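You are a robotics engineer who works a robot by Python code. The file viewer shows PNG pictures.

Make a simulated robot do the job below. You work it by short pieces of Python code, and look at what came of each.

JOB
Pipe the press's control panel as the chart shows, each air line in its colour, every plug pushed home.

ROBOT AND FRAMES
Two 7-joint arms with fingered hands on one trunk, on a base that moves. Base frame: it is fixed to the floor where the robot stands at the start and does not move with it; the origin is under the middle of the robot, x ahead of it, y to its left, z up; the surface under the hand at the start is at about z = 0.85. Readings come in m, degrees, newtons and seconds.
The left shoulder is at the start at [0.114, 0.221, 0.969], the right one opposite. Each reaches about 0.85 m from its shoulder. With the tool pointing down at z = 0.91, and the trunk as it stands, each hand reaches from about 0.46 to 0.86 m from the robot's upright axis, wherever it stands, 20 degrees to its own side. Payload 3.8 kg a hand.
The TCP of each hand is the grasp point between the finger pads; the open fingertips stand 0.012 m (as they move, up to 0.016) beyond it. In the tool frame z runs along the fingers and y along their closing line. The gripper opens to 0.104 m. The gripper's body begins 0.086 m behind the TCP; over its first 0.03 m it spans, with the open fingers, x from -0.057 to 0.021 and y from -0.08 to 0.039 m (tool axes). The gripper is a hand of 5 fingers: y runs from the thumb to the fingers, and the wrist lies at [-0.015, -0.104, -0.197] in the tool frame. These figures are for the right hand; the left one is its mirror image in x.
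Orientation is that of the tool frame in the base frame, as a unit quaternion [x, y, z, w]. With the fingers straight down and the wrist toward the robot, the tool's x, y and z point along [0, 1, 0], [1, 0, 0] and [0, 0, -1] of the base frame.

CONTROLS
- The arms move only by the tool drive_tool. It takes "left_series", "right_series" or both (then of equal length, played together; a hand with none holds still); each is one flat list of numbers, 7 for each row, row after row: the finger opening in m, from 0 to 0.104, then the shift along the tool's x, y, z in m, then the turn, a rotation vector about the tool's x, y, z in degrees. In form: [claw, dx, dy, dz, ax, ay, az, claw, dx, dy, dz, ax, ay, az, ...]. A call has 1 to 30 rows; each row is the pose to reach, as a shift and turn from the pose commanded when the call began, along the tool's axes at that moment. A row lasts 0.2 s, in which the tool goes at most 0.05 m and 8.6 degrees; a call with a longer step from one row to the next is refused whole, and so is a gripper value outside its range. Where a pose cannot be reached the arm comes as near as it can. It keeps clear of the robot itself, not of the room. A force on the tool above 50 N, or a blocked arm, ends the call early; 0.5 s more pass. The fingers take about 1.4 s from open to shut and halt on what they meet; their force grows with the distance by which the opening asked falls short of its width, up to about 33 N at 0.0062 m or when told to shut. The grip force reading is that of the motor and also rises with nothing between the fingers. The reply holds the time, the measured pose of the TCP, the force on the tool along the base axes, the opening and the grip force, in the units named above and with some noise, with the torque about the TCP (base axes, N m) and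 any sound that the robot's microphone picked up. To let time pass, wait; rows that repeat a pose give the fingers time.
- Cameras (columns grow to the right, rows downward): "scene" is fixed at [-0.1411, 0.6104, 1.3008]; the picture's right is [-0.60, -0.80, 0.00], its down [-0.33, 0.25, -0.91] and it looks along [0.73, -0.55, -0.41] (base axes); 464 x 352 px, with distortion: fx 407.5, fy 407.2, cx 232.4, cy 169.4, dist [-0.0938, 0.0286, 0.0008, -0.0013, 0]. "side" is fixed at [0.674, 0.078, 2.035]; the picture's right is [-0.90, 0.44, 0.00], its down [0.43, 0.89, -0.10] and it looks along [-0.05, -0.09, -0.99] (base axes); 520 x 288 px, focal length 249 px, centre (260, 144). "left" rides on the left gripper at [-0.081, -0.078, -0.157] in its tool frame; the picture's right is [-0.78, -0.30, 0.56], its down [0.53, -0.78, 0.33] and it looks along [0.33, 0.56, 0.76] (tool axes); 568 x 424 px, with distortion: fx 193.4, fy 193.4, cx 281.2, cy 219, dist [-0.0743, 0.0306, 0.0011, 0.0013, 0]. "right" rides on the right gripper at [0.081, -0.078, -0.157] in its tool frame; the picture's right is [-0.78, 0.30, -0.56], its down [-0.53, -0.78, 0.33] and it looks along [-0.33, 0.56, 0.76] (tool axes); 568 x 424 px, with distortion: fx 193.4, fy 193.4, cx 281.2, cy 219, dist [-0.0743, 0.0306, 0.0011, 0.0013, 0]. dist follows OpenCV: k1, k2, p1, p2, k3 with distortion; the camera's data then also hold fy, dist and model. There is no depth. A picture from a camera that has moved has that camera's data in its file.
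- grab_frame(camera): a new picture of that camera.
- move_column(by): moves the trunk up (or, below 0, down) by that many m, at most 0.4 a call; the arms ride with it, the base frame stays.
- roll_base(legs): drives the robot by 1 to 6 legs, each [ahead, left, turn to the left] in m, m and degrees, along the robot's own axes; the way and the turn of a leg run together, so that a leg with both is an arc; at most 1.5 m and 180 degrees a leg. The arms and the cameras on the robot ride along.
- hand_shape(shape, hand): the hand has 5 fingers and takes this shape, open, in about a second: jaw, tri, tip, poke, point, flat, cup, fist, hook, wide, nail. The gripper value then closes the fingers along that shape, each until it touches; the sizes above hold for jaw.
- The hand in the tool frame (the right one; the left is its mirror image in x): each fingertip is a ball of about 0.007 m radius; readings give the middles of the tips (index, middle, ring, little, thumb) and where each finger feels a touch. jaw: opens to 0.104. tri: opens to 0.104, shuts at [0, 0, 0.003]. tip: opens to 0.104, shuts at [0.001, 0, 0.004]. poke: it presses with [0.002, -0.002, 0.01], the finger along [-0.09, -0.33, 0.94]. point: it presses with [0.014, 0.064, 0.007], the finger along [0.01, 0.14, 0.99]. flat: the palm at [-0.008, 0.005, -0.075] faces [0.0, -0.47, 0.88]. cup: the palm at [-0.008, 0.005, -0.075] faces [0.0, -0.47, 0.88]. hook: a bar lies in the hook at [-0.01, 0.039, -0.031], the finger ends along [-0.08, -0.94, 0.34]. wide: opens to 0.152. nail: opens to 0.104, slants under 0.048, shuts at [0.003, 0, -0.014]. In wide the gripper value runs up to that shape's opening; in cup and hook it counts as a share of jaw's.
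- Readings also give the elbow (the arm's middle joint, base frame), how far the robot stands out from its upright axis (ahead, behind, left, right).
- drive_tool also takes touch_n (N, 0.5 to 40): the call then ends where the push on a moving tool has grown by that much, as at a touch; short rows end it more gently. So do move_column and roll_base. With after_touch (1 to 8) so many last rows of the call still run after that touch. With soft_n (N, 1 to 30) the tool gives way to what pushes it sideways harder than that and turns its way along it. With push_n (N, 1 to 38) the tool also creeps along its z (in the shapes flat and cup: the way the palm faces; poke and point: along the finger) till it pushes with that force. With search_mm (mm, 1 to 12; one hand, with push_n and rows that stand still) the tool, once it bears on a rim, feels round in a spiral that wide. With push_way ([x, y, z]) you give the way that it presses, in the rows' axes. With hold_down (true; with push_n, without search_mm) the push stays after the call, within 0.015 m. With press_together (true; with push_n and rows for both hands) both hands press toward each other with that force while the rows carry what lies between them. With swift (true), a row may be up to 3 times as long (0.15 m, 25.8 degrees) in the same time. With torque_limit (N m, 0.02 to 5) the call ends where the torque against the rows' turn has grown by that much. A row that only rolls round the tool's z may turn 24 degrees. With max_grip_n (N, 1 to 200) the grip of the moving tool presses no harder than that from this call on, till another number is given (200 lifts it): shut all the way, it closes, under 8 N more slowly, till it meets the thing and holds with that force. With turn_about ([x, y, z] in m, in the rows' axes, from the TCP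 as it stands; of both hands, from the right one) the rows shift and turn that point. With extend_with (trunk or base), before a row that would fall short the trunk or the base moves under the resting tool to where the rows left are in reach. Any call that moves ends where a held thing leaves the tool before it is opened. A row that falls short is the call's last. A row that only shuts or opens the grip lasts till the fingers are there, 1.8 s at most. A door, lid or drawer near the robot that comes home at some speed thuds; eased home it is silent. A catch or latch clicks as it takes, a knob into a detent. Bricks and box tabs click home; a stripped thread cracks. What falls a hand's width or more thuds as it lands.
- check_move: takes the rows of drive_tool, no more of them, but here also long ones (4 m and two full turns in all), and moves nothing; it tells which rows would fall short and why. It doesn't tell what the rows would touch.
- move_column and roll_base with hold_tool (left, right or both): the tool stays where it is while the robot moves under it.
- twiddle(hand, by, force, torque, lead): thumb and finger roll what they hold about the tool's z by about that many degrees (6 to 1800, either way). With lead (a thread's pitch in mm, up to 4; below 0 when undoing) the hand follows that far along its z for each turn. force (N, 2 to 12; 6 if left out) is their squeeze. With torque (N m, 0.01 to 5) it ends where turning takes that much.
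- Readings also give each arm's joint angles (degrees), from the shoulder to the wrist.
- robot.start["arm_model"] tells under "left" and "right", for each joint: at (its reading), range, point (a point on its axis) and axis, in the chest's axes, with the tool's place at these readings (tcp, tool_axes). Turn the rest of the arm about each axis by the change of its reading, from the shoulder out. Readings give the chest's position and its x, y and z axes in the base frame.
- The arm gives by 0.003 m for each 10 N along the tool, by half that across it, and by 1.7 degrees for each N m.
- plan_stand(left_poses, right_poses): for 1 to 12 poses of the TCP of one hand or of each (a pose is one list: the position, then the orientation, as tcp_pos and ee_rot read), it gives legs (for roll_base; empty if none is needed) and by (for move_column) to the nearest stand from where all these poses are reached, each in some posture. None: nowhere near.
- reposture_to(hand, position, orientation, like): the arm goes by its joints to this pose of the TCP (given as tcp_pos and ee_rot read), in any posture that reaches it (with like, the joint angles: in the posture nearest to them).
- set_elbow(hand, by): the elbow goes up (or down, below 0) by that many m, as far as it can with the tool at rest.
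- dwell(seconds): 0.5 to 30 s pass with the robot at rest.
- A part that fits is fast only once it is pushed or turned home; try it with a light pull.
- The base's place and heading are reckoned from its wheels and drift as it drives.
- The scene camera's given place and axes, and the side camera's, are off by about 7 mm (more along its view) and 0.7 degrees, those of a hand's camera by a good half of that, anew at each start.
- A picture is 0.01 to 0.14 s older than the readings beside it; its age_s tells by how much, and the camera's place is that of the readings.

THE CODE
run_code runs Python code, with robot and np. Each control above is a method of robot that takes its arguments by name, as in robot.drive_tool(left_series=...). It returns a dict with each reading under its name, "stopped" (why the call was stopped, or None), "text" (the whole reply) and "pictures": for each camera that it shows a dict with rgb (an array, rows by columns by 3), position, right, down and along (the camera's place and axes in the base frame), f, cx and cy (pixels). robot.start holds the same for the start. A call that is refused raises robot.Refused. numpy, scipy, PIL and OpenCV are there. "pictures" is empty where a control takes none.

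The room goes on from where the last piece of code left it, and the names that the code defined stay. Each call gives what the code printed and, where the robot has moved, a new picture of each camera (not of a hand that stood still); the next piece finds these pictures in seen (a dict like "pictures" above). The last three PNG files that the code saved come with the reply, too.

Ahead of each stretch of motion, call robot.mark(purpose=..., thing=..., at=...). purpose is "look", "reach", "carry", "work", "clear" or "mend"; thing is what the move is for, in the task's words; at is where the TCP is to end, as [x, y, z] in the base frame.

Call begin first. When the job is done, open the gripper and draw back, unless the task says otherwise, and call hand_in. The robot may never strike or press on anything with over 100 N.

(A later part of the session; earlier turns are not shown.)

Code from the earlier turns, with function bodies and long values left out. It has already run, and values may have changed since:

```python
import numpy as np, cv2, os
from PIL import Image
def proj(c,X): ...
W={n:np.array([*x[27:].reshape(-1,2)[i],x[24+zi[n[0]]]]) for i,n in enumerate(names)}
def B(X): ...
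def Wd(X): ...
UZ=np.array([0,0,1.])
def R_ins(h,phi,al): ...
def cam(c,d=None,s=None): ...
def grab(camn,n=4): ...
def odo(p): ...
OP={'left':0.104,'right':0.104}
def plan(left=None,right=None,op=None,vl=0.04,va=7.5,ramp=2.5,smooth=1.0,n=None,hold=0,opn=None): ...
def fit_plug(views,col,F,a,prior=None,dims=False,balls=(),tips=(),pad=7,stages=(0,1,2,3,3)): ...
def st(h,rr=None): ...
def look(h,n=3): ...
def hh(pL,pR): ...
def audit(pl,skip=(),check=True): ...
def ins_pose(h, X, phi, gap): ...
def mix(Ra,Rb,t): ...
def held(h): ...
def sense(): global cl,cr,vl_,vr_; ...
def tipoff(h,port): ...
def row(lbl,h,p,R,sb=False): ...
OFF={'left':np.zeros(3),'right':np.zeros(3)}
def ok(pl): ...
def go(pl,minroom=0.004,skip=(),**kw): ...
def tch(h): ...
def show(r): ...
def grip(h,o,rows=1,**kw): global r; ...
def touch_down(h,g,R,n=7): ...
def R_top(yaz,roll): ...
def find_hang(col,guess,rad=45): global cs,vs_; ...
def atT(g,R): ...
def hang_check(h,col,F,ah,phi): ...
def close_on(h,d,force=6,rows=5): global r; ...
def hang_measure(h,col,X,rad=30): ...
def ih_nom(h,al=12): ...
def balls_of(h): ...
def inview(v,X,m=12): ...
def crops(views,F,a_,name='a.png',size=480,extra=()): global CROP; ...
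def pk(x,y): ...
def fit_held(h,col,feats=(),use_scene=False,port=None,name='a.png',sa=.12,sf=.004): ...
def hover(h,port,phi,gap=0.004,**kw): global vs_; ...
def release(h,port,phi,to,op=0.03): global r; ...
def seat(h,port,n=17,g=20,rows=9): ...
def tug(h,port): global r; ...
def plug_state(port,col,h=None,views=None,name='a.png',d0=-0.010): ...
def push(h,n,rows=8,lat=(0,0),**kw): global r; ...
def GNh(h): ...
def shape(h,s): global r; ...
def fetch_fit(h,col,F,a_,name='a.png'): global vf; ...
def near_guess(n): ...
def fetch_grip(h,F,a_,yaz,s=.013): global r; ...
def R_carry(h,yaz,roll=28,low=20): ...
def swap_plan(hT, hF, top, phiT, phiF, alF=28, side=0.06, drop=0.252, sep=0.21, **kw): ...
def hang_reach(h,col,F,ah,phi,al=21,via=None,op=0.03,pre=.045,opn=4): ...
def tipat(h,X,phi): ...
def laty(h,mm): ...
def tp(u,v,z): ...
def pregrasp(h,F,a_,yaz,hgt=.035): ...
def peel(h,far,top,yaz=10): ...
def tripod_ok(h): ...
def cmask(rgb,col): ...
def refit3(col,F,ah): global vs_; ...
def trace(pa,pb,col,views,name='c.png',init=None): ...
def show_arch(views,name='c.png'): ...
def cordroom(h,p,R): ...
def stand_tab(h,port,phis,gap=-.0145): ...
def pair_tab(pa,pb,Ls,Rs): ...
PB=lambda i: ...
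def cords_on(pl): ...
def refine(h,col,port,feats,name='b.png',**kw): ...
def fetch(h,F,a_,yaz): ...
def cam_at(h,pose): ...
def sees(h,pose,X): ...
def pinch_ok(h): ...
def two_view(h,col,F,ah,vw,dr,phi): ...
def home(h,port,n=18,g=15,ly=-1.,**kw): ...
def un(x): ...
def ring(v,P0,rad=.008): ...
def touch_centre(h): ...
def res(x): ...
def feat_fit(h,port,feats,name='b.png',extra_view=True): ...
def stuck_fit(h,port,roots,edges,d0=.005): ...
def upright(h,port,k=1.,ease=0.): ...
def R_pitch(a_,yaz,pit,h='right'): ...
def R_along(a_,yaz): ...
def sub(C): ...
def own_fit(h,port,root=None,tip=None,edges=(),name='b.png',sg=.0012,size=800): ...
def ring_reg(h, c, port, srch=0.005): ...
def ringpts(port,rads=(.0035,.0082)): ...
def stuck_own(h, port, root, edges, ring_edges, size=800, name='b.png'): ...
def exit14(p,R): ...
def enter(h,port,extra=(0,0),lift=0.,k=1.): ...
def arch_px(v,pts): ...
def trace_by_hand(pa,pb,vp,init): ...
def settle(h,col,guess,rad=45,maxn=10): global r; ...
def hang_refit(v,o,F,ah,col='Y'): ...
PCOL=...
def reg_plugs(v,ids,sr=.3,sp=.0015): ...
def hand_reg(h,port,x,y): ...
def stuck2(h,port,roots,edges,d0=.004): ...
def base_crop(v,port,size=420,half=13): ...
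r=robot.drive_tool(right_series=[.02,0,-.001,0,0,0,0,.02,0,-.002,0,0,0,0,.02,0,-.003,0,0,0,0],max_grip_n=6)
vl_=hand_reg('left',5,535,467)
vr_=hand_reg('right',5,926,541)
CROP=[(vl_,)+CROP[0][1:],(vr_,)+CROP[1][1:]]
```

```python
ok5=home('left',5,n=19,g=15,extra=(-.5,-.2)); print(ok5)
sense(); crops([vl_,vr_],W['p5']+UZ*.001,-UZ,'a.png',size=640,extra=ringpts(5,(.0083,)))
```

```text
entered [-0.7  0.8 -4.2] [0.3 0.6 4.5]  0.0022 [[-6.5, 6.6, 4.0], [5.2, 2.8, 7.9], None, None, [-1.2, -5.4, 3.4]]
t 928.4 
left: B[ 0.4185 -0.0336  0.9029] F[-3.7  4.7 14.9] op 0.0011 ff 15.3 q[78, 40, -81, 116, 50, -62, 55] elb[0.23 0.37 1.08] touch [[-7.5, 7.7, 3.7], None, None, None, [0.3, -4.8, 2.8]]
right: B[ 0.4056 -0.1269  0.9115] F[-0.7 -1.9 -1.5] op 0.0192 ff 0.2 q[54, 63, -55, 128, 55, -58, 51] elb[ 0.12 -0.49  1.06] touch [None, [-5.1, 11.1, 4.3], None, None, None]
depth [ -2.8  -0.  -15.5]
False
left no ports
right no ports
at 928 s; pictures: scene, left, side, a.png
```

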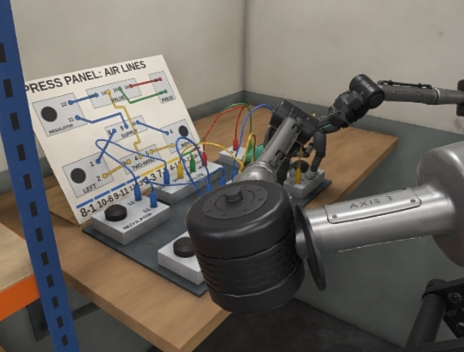

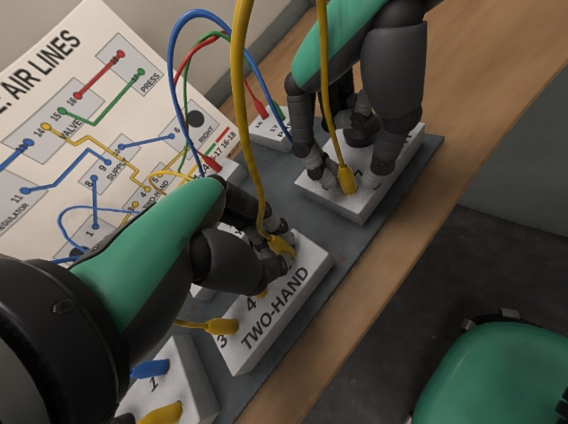

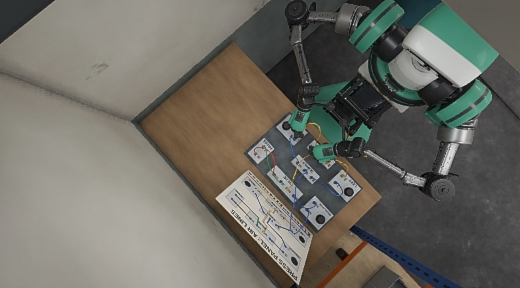

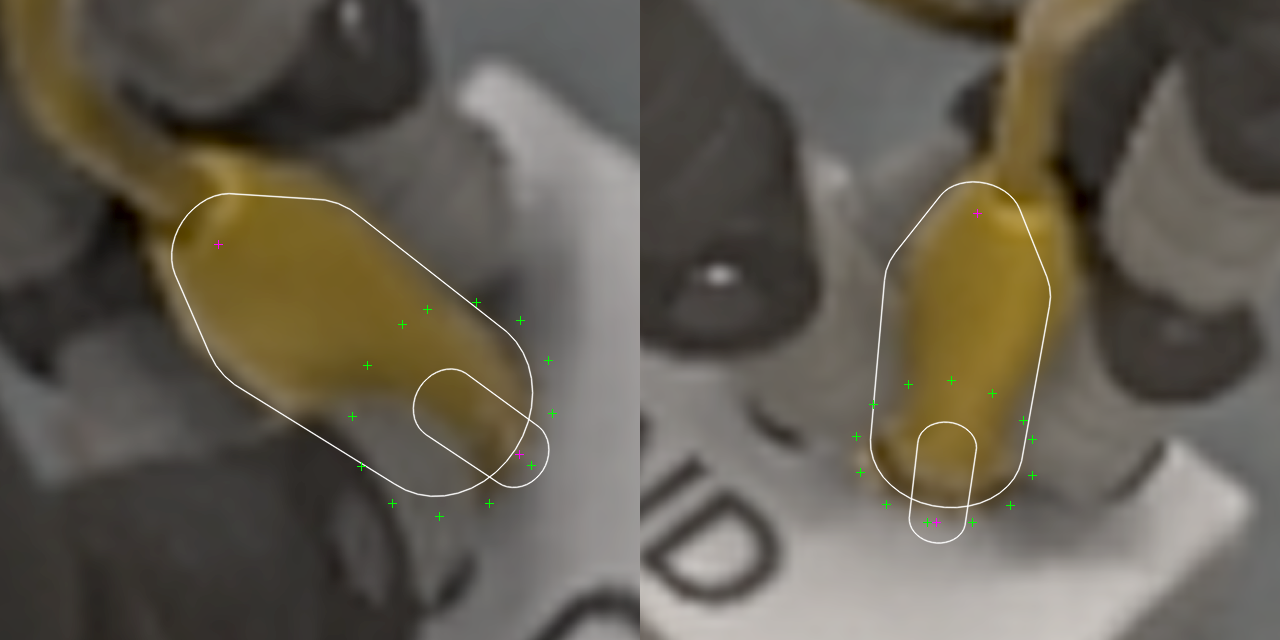

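```python
vl_=hand_reg('left',5,438,400); vr_=hand_reg('right',5,945,446); CROP=[(vl_,)+CROP[0][1:],(vr_,)+CROP[1][1:]]
stuck2('left',5,[(183,198),(1024,185)],[(305,168),(420,268),(500,355),(165,315),(225,385),(890,420),(1010,435),(1076,270),(912,245)]); print(B(r['left_force']),r.get('left_mean force'))
```

```text
shift [-1.3 -0.2  0. ] [ -2.5   1.4 -16.2]
shift [-0.4 -0.5  0. ] 
pin dir, face [-0.101  0.029  1.587  0.372  0.39 ] [-1.9 -0.4 -1.3  0.3  0.8  0.  -0.4  0.8  2.5 -3.7 -3.1  0.5  0.1  0.9  1. ] in tool [-3.3  6.5 -1.7] [ 0.12 -0.15  0.98]
[-3.669  4.702 14.9  ] [-3.65, 2.55, 14.65]
at 928 s; pictures: b.png
```

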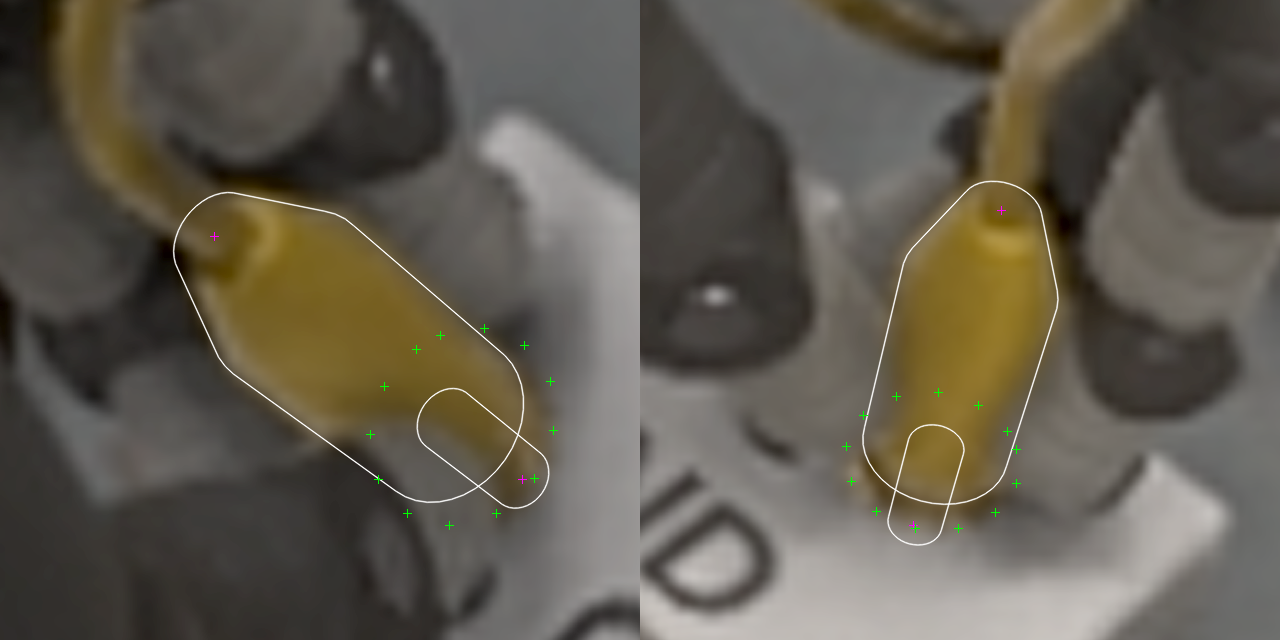

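```python
upright('left',5,k=.7); sn='snap' in r['text']
push('left',17 if sn else 20,4 if sn else 7,max_grip_n=15); sn=sn or 'snap' in r['text']
print(tipoff('left',5).round(1),sn)
if sn: print(tug('left',5))
sense(); crops([vl_,vr_],W['p5']+UZ*.001,-UZ,'a.png',size=640,extra=ringpts(5,(.0083,)))
```

```text
turned 4.2 [-0.8  0.  11.4] [ -0.6   2.9 -12.1] []
t 931.6 
left: B[ 0.417  -0.0291  0.8965] F[-2.9 -0.  19.9] op 0.0009 ff 14.4 q[76, 42, -82, 119, 42, -59, 58] elb[0.22 0.37 1.07] touch [[-7.8, 9.1, 4.6], None, None, None, [-1.7, -4.1, 4.9]]
right: B[ 0.4055 -0.1277  0.9126] F[ 0.4 -0.8 -0.5] op 0.0192 ff 0.2 q[54, 63, -55, 128, 55, -58, 51] elb[ 0.13 -0.49  1.06] touch [None, [-4.9, 12.4, 4.9], None, None, None]
EXTRA ['heard: snap']
[ -0.4   3.2 -18.2] True
tug [ 1.  -2.2 -3. ] [ -1.3   3.7 -15.4] 0.0004 []
True
left no ports
right no ports
at 934 s; pictures: scene, left, side, a.png
```

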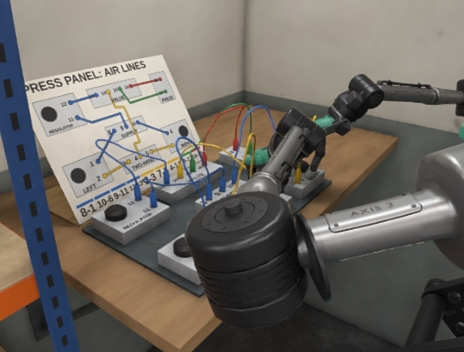

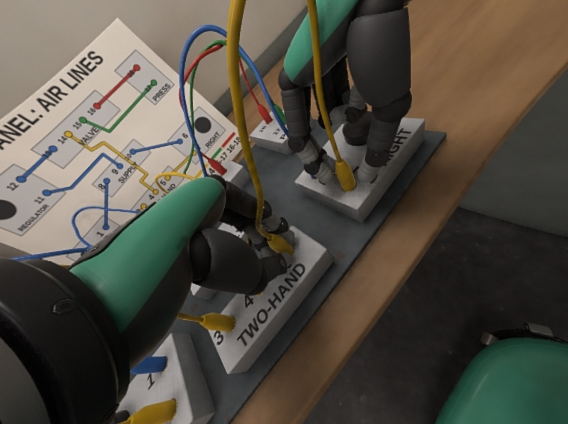

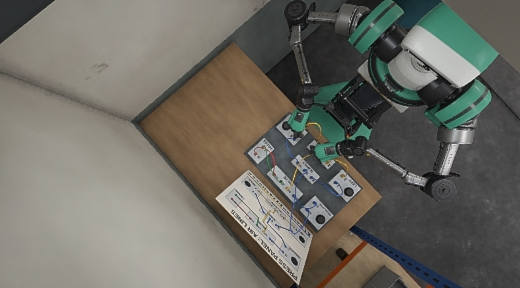

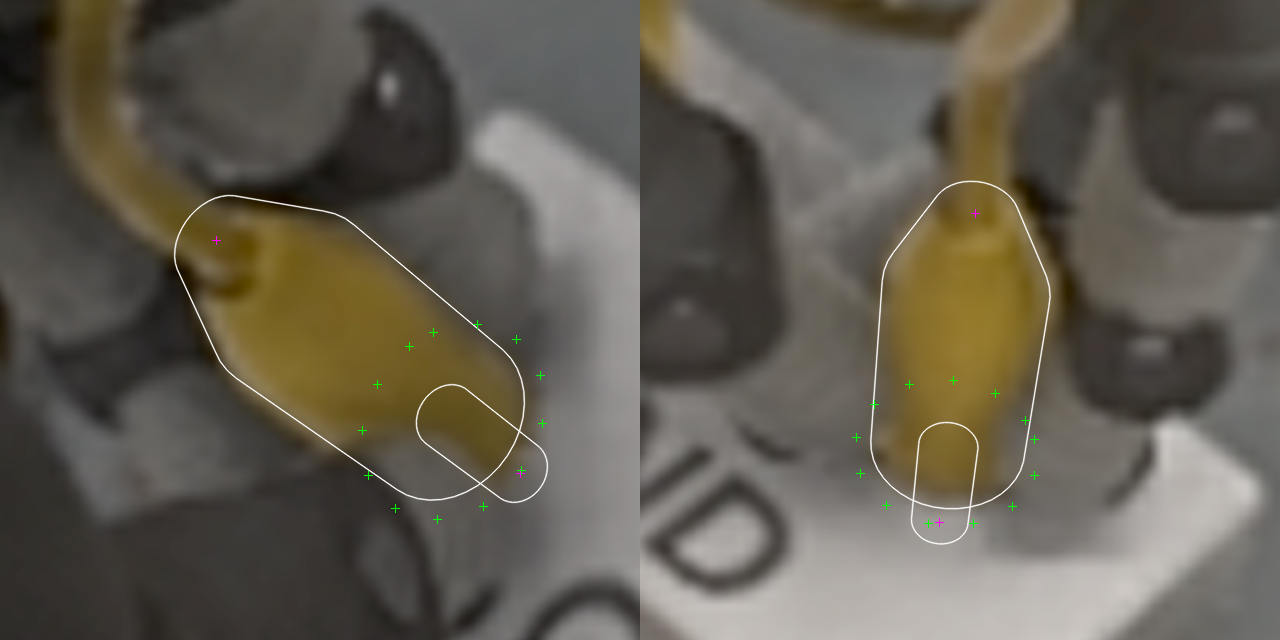

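```python
w=release('left',5,62,st('left'),op=.022); show(r)
cl=look('left',8); cr=look('right',8); vl_=reg_plugs(cam(cl),[3,7],sr=.08); vr_=cam(cr); vs_=cam(grab('scene',8)); vside=cam(grab('side',3))
Image.fromarray(np.vstack([np.hstack([base_crop(v,p_) for v in (vl_,vr_,vs_)]) for p_ in (5,7)])).save('a.png')
plug_state(7,'Y',d0=-.014,views=[vs_],name='b.png')
C=trace(5,7,'Y',[vl_,vr_,vs_,vside]); Image.fromarray(np.hstack([cl['rgb'],cr['rgb']])).save('c.png')
```

```text
released 0.0231 None
t 935.3 
left: B[ 0.4148 -0.0328  0.8989] F[ 0.  -0.6  3.1] op 0.0231 ff 0.1 q[76, 42, -81, 120, 43, -61, 58] elb[0.22 0.38 1.07]
right: B[ 0.4092 -0.1265  0.9109] F[-0.1 -0.2 -1. ] op 0.0193 ff 0.1 q[54, 63, -55, 128, 55, -58, 51] elb[ 0.12 -0.49  1.06]
[[0.2, -0.1], [-0.1, 1.5]]
shift [-0.4 -0.5  1.2] [ 0.   -0.   -0.04] rms 0.25
port 7 face over ring 0.1 mm lean [-0.9  0.2]
5 7 cost 435.0 [[0.421, -0.038, 0.92], [0.406, -0.053, 0.968], [0.387, -0.068, 1.015], [0.377, -0.104, 1.049], [0.397, -0.137, 1.023], [0.412, -0.132, 0.972], [0.412, -0.128, 0.92]]
at 936 s; pictures: scene, left, side, a.png, b.png, c.png
```

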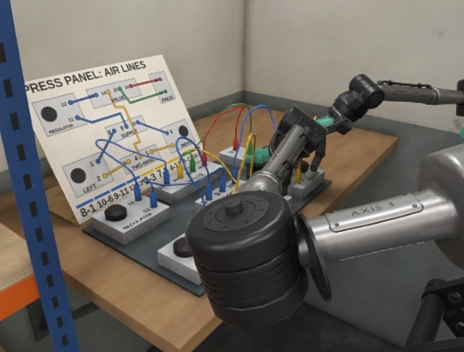

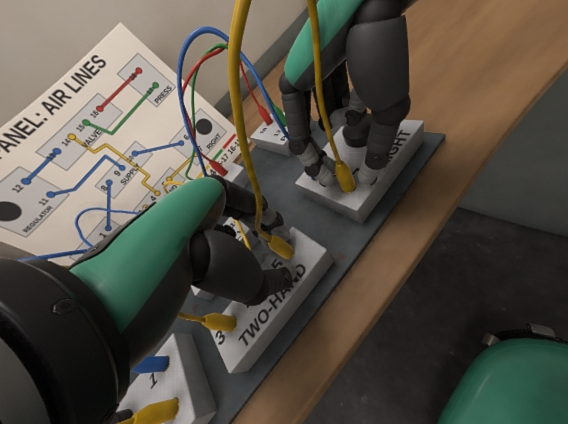

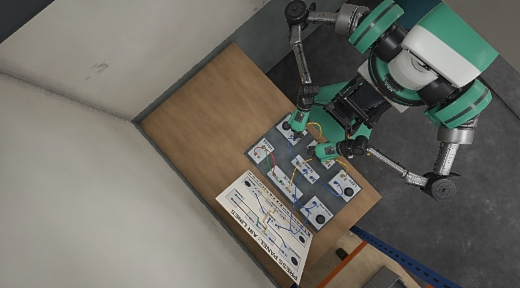

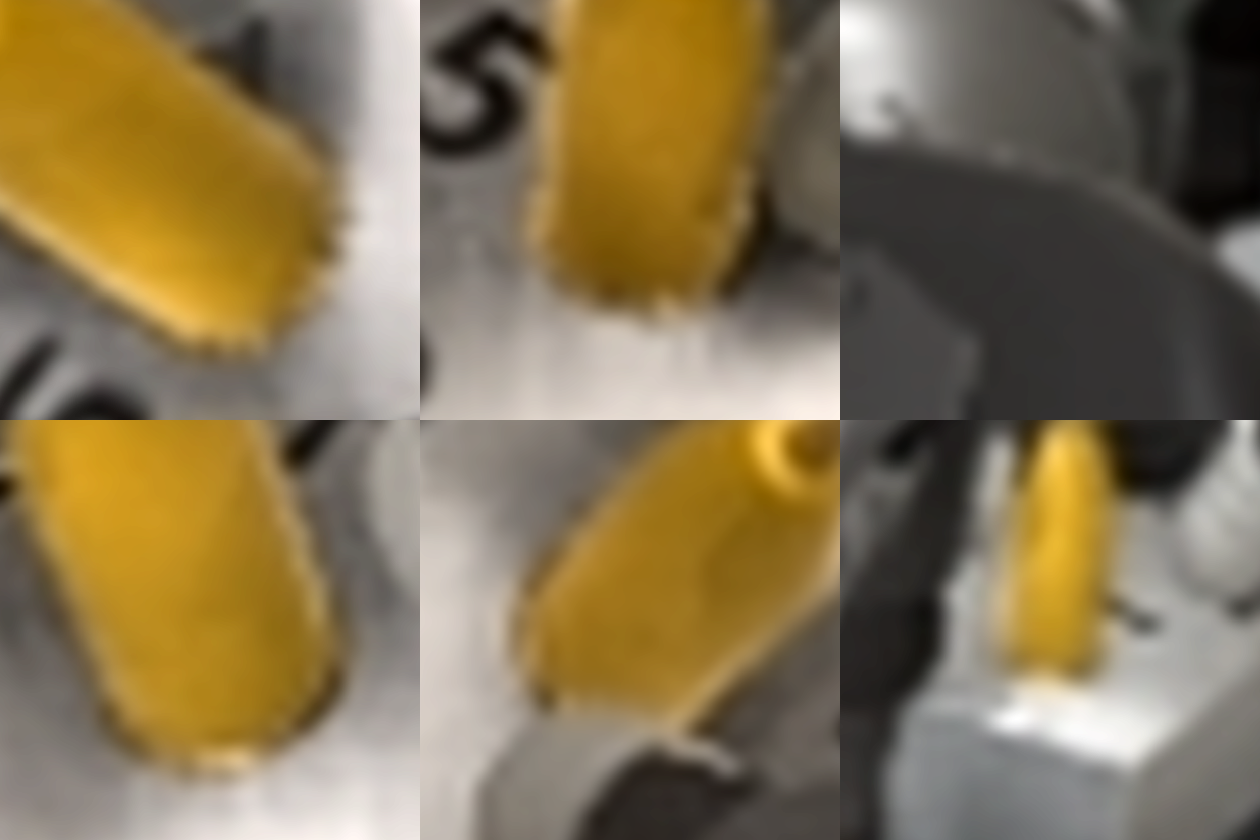

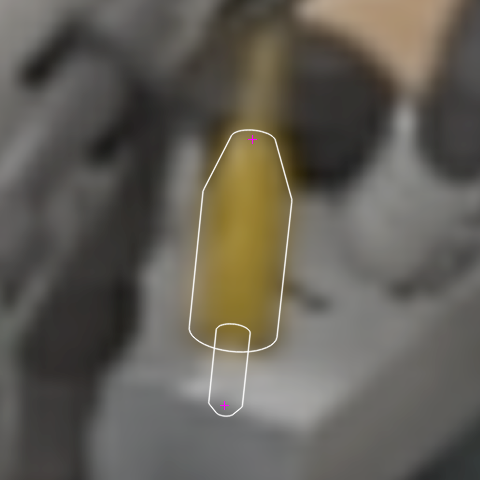

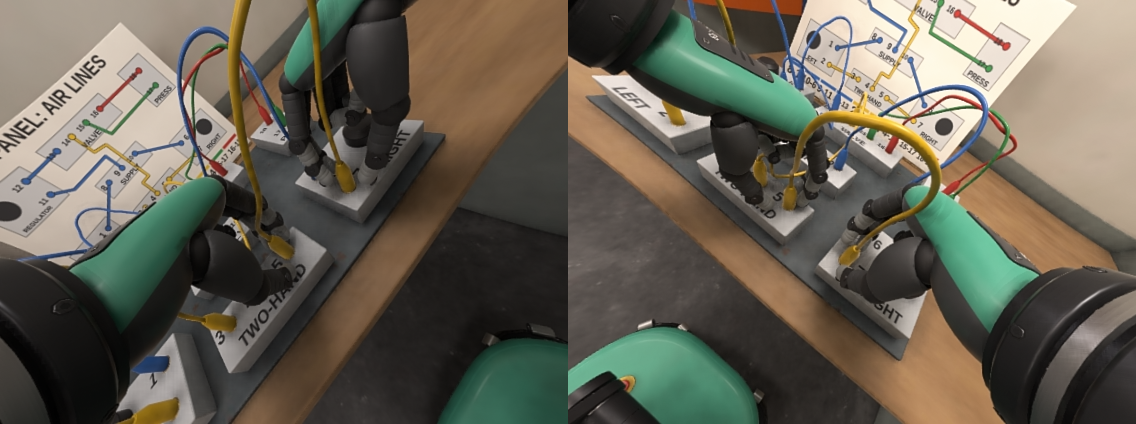

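```python
def zc(v,X,half,size=640,g=.6):
    c=proj(v,X)[0]; s=size/(2*half); M=np.array([[s,0,size/2-s*c[0]],[0,s,size/2-s*c[1]]]); im=cv2.warpAffine(v['rgb'],M,(size,size),flags=cv2.INTER_LANCZOS4); return (255*(im/255.)**g).astype(np.uint8)
X=Wd([.445,-.025,.92]); Image.fromarray(np.hstack([zc(vl_,X,60),zc(vr_,X,60)])).save('a.png')
Image.fromarray(np.hstack([zc(vs_,X,55),zc(vside,X,40)])).save('b.png')
p,R=st('left'); print([B(p+R@np.array(t)).round(3).tolist() for t in r['left_fingertips']], r['left_force'],r.get('left_touch'))
```

```text
[[0.429, -0.047, 0.9], [0.436, -0.032, 0.898], [0.421, 0.003, 0.948], [0.425, 0.015, 0.956], [0.4, -0.022, 0.896]] [0.2, -0.6, 3.1] None
at 936 s; pictures: a.png, b.png
```

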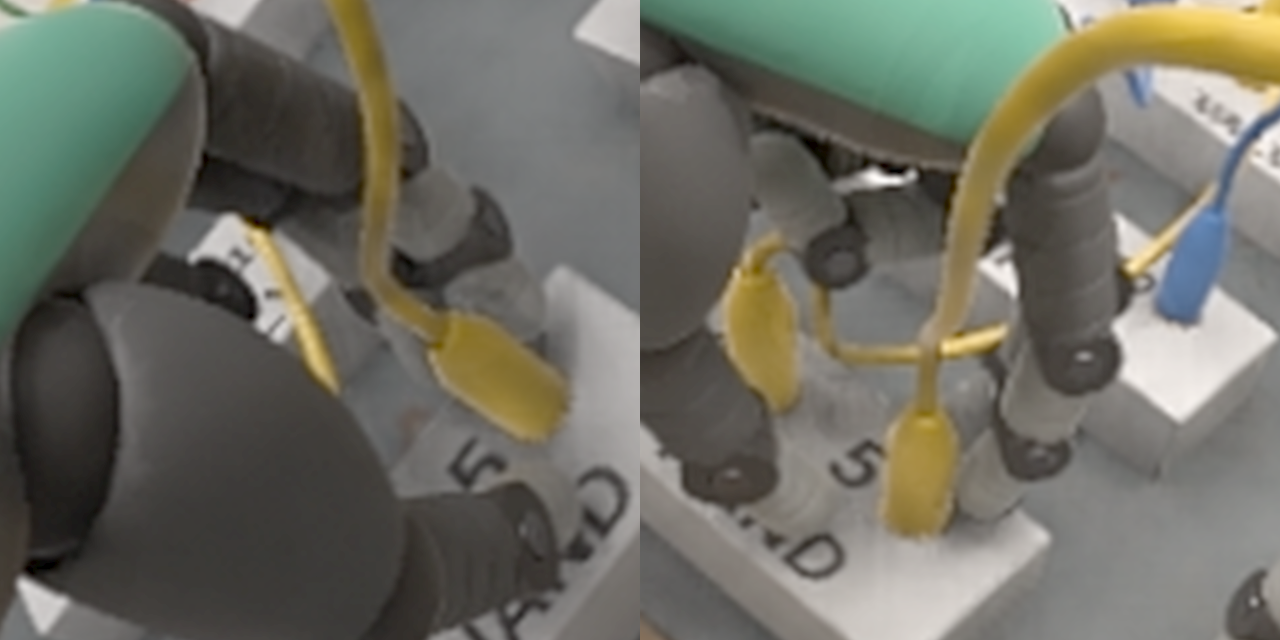

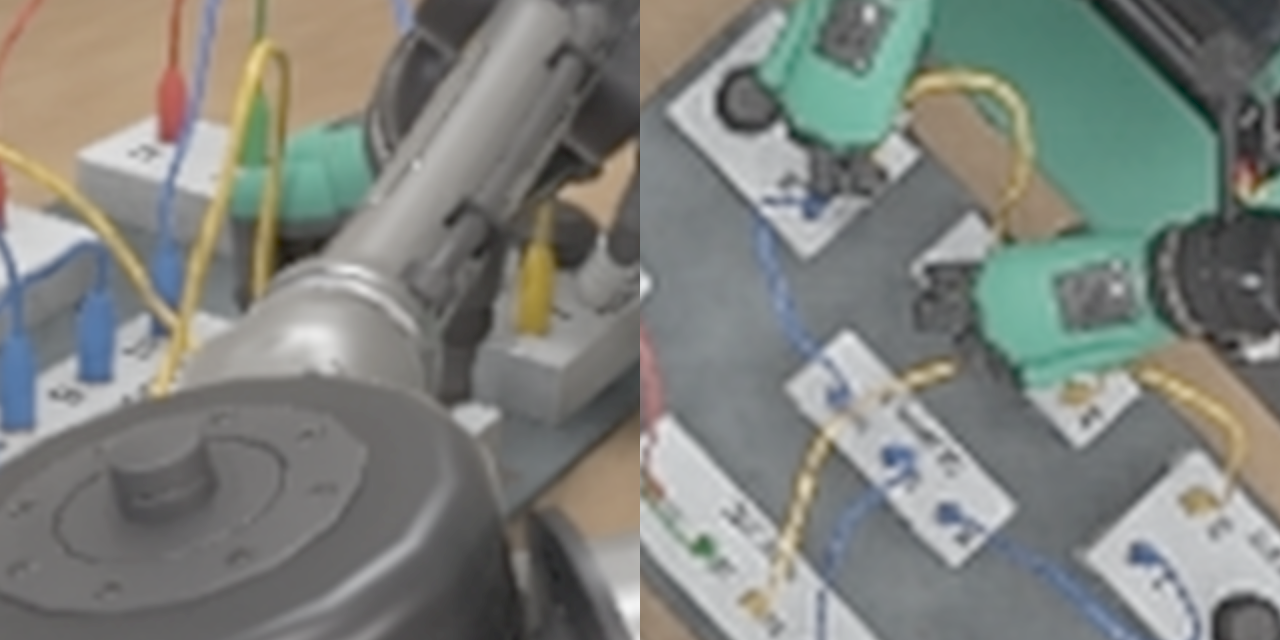

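```python
pL,RL=st('left'); pR,RR=st('right'); RLe=R_ins('left',75,15); RRe=R_ins('right',-68,12)
wl=[(pL+Wd([0,.003,.02]),RL),(pL+Wd([0,.008,.07]),RL),(pL+Wd([0,.010,.19]),mix(RL,RLe,.3)),(Wd([.41,-.02,1.27]),RLe)]
wr=[(pR+Wd([-.001,-.008,.012]),RR),(pR+Wd([-.002,-.036,.045]),RR),(Wd([.405,-.23,1.02]),mix(RR,RRe,.5)),(Wd([.40,-.33,1.08]),RRe)]
pl=plan(left=wl,right=wr,vl=.03,smooth=.6,ramp=4,hold=2); N=len(pl[0]['left'])
for h in ('left','right'): pl[1][h]=np.interp(np.arange(N),[0,N*.55,N-3],[OP[h],OP[h],.07])
audit(pl,skip=(5,7)); cords_on(pl); print([B(x[0]).round(3).tolist() for x in pl[0]['left'][::2]],pl[1]['left'].round(3)[::2])
print([sees('right',wr[-1],W['p%d'%i]) for i in (2,5,7,12,17)])
```

```text
left {'wall': 476, 'rack': 304, 'bench': 49, 'blocks': 14, 'chart': 242, 'knob': 124, 'plugs': 11}
right {'wall': 217, 'rack': 490, 'bench': 61, 'blocks': 26, 'chart': 251, 'knob': 30, 'plugs': 11}
hands [41, 54, 82, 115, 151, 195, 243, 277, 283, 283]
left [24, 22, 23, 29, 40, 34, 34]
right [16, 15, 16, 19, 25, 30, 30]
rows 19 ['every row is in reach']
left cords [-2, -3, 15, 44, 76, 118, 167, 210, 220, 220]
right cords [-3, 2, 22, 44, 73, 109, 146, 177, 184, 184]
[[0.417, -0.031, 0.902], [0.417, -0.027, 0.93], [0.417, -0.023, 0.986], [0.417, -0.022, 1.042], [0.416, -0.021, 1.099], [0.414, -0.021, 1.156], [0.412, -0.02, 1.213], [0.41, -0.02, 1.259], [0.41, -0.02, 1.27], [0.41, -0.02, 1.27]] [0.022 0.022 0.022 0.022 0.022 0.022 0.035 0.053 0.07  0.07 ]
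[(array([ 90., 110.]), 'el 38 az -103 dist 0.59'), (array([150., 168.]), 'el 50 az -112 dist 0.47'), (array([174., 202.]), 'el 59 az -118 dist 0.42'), (array([186.,  92.]), 'el 33 az -125 dist 0.67'), (array([260., 186.]), 'el 50 az -157 dist 0.47')]
at 936 s; pictures: scene, side
```

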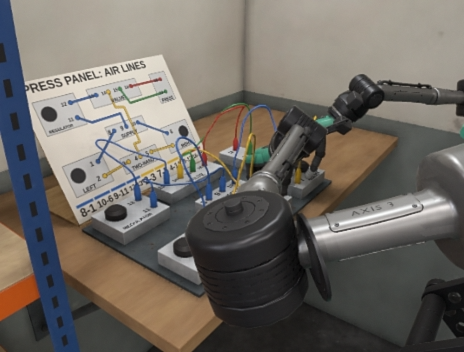

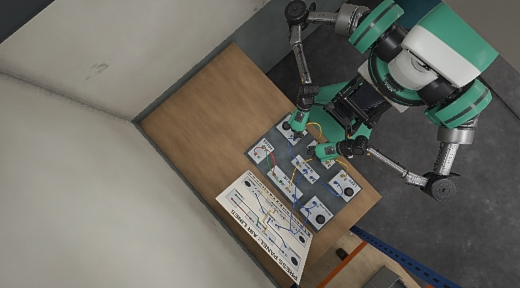

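```python
robot.mark(purpose='clear',thing='control panel',at=odo(wl[-1][0]))
go(pl,skip=(5,7),minroom=0,quiet=True); show(r)
vs_=cam(grab('scene',10)); cl=look('left',6); cr=look('right',6); vside=cam(grab('side',4))
Image.fromarray(vs_['rgb'][90:310,60:350]).resize((1450,1100),Image.LANCZOS).save('a.png')
Image.fromarray(cr['rgb'][0:300,30:370]).resize((1360,1200),Image.LANCZOS).save('b.png')
Image.fromarray(cl['rgb']).resize((1136,848),Image.LANCZOS).save('c.png')
```

```text
left room {'blocks': 14, 'plugs': 11}
right room {'blocks': 26, 'plugs': 11}
t 939.5 
left: B[ 0.4134 -0.0181  1.2709] F[-0.7 -1.   0.5] op 0.0675 ff 0.0 q[115, 27, -57, 93, 86, -96, 57] elb[0.26 0.31 1.24]
right: B[ 0.3998 -0.3304  1.0795] F[-0.2  0.3  0.4] op 0.0673 ff 0.0 q[64, 89, -35, 114, 105, -71, 8] elb[ 0.04 -0.53  1.16]
at 940 s; pictures: scene, right, left, side, a.png, b.png, c.png
```

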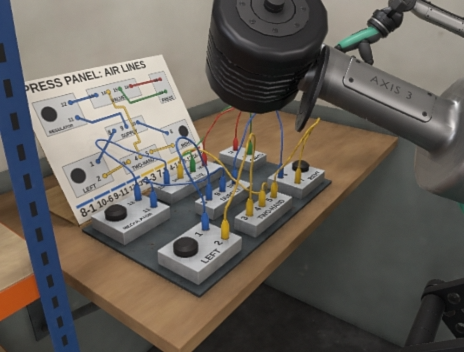

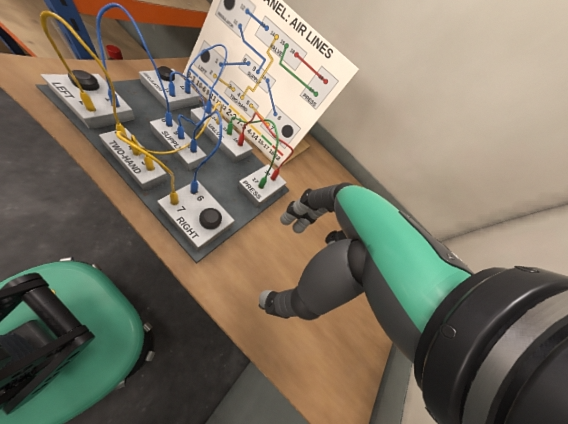

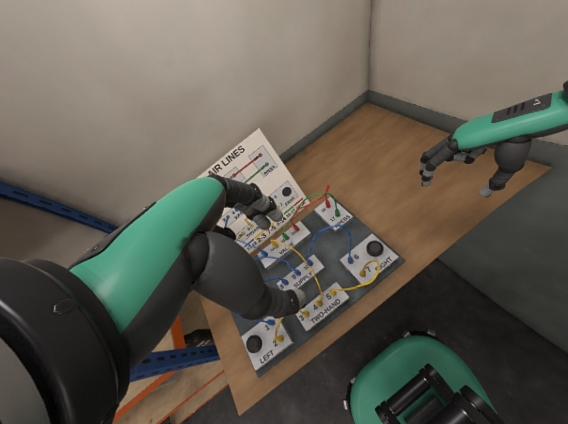

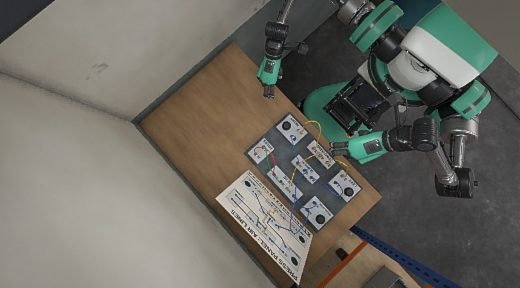

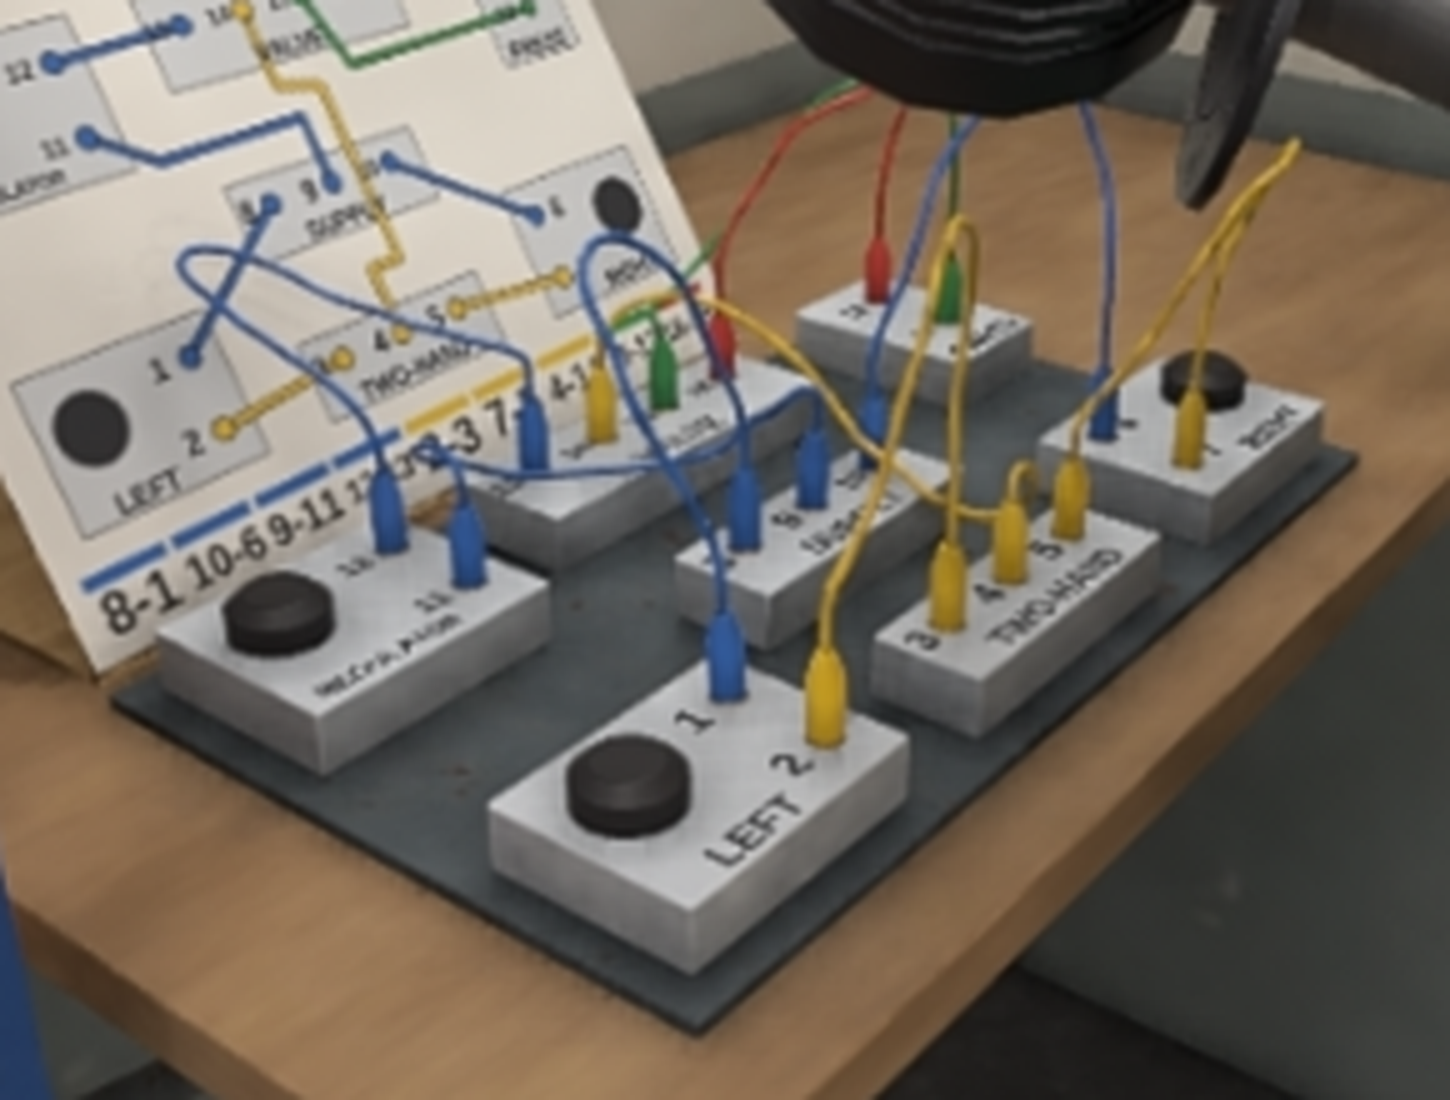

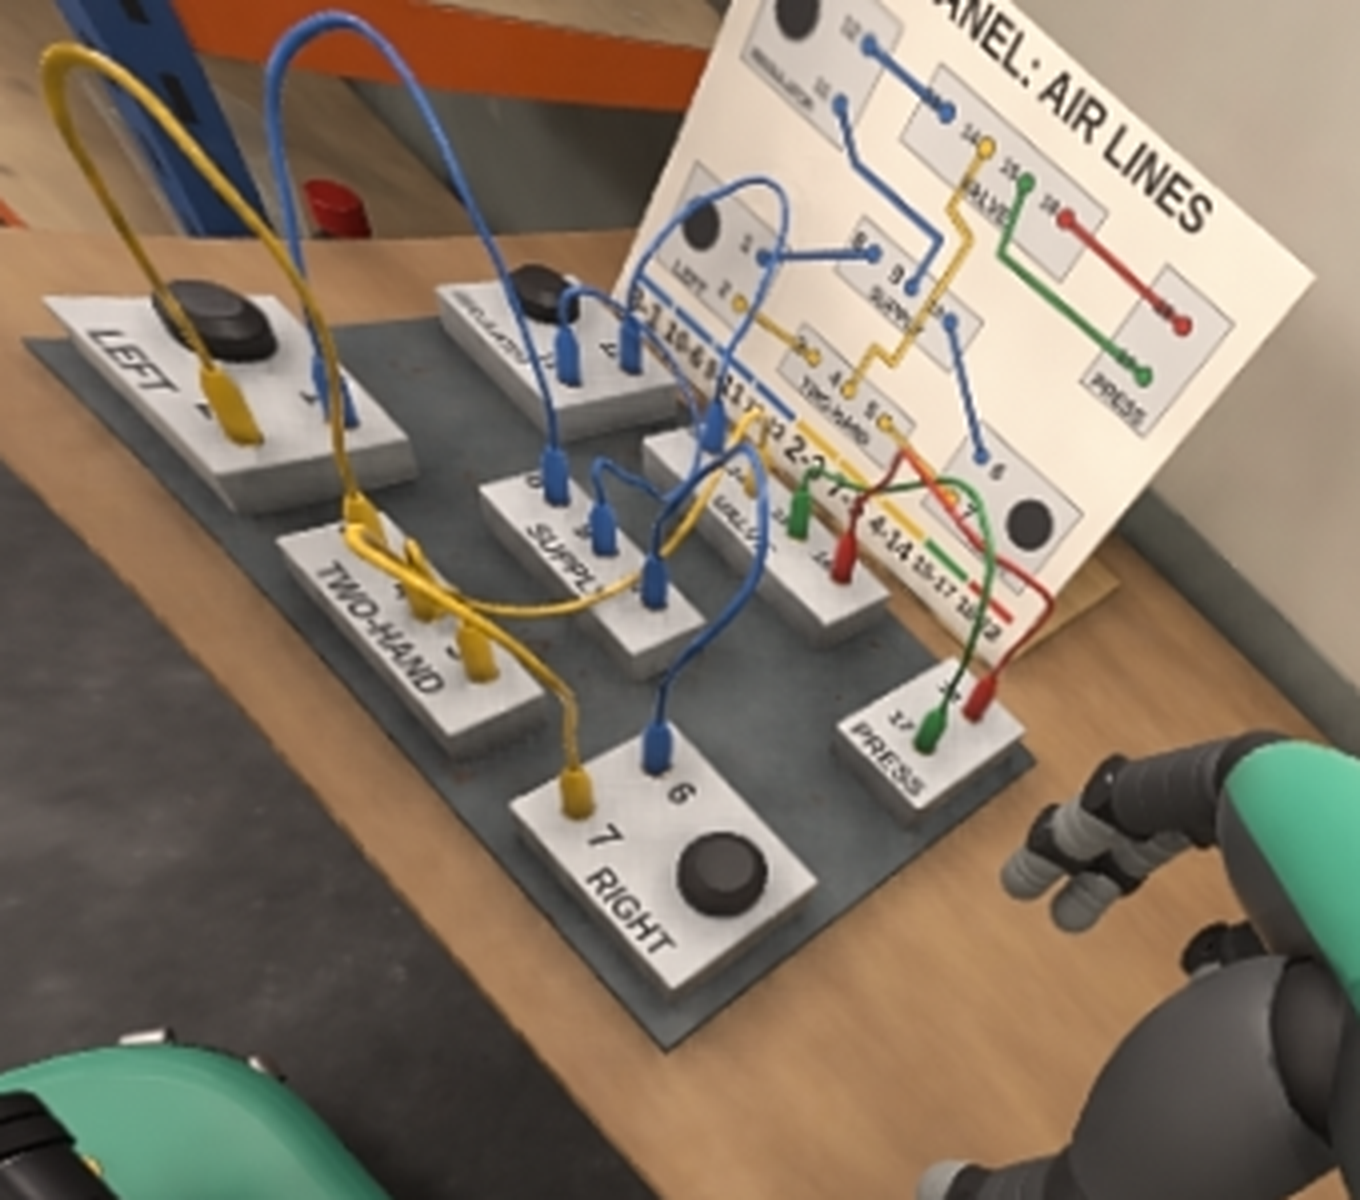

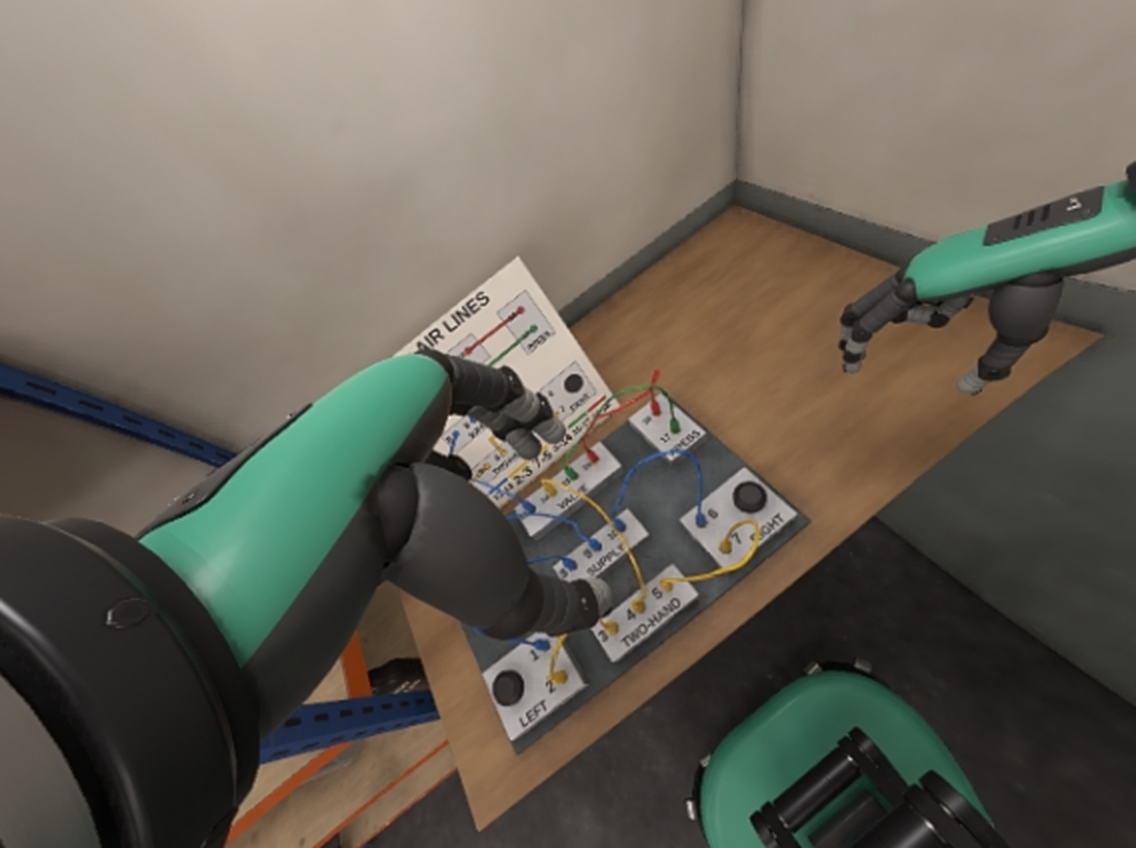

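```python
vr_=reg_plugs(cam(cr),[2,7,6,8,9,11,12,15,16,17,18],sr=.12)
import io,contextlib
tiles=[]
for i in range(1,19):
    out=[]
    for v in (vs_,vr_):
        with contextlib.redirect_stdout(io.StringIO()):
            try:
                F,a_=fit_plug([v],PCOL[i],W['p%d'%i]+UZ*.0005,-UZ,stages=(1,2,3,3),pad=4,prior=lambda F_,aa:np.r_[(F_-W['p%d'%i])[:2]/.0004,(aa+UZ)/.03]); out.append(round((F[2]-W['p%d'%i][2])*1e3,1))
            except Exception as e: out.append(None)
    print(i,PCOL[i],out)
    col=[]
    for v in (vs_,vr_):
        crops([v],W['p%d'%i],-UZ,'t.png',size=160); col.append(np.array(Image.open('t.png')))
    t=np.ascontiguousarray(np.vstack(col)); cv2.putText(t,str(i),(4,18),0,.6,(255,0,255),2); tiles.append(t)
Image.fromarray(np.vstack([np.hstack(tiles[:9]),np.hstack(tiles[9:])])).save('a.png')
```

```text
[[-0.4, -0.8], [-0.6, -0.2], [-0.7, -0.8], [-0.4, -1.0], [-0.8, -0.9], [-0.4, -0.7], [-0.4, -0.8], [-0.8, -0.9], [-0.7, -0.8], [-0.6, -0.3], [-0.4, -0.4]]
shift [ 0.2 -1.5  0.1] [-0.06  0.01 -0.04] rms 0.23
1 B [np.float64(0.1), np.float64(0.4)]
2 Y [np.float64(0.5), np.float64(-0.1)]
3 Y [np.float64(-0.0), np.float64(-0.4)]
4 Y [np.float64(-0.4), np.float64(3.2)]
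5 Y [np.float64(0.0), np.float64(20.3)]
6 B [np.float64(-0.2), np.float64(-0.6)]
7 Y [np.float64(-0.3), np.float64(-2.1)]
8 B [np.float64(0.3), np.float64(0.4)]
9 B [np.float64(0.7), np.float64(0.1)]
10 B [np.float64(17.0), np.float64(-0.1)]
11 B [np.float64(0.1), np.float64(-0.1)]
12 B [np.float64(0.3), np.float64(-0.1)]
13 B [np.float64(-1.3), np.float64(0.2)]
14 Y [np.float64(0.0), np.float64(-285.6)]
15 G [np.float64(0.2), np.float64(0.1)]
16 R [np.float64(5.9), np.float64(-0.1)]
17 G [np.float64(-0.3), np.float64(-1.4)]
18 R [np.float64(1.1), np.float64(-0.8)]
at 940 s; pictures: t.png, a.png
```

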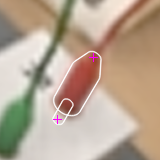

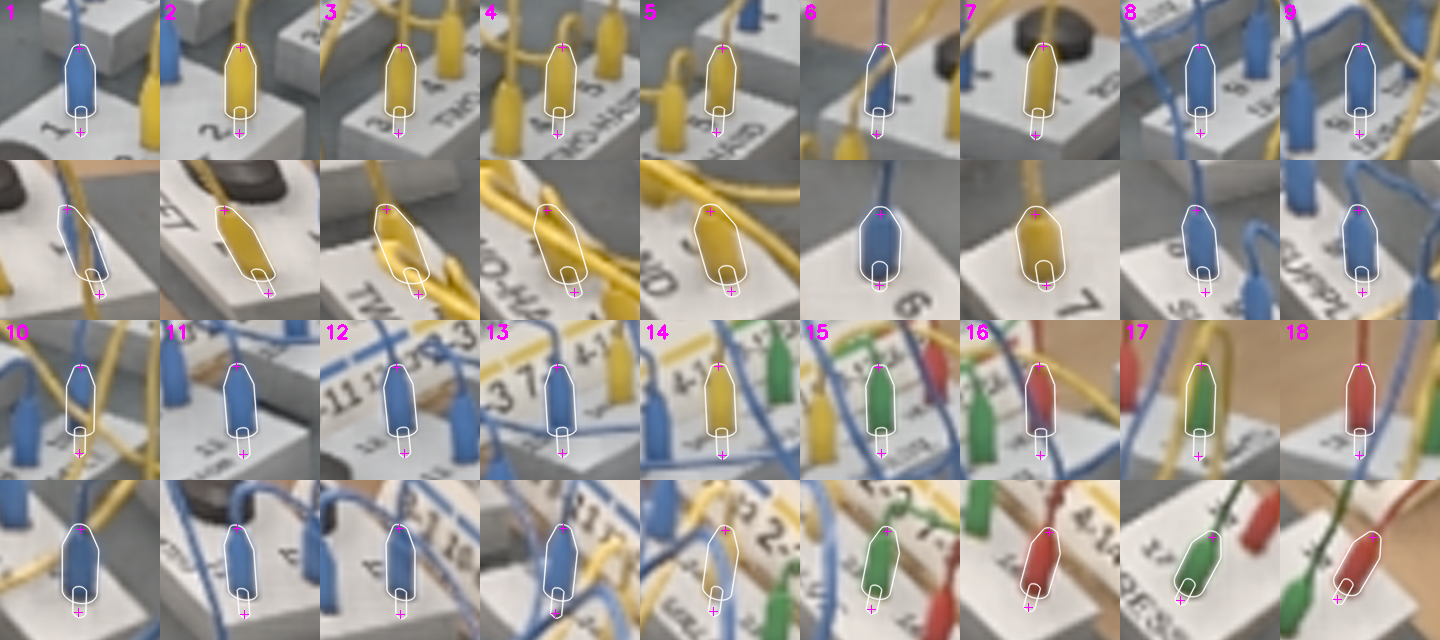

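Request:
hand_in()

```text
Handed in.
```

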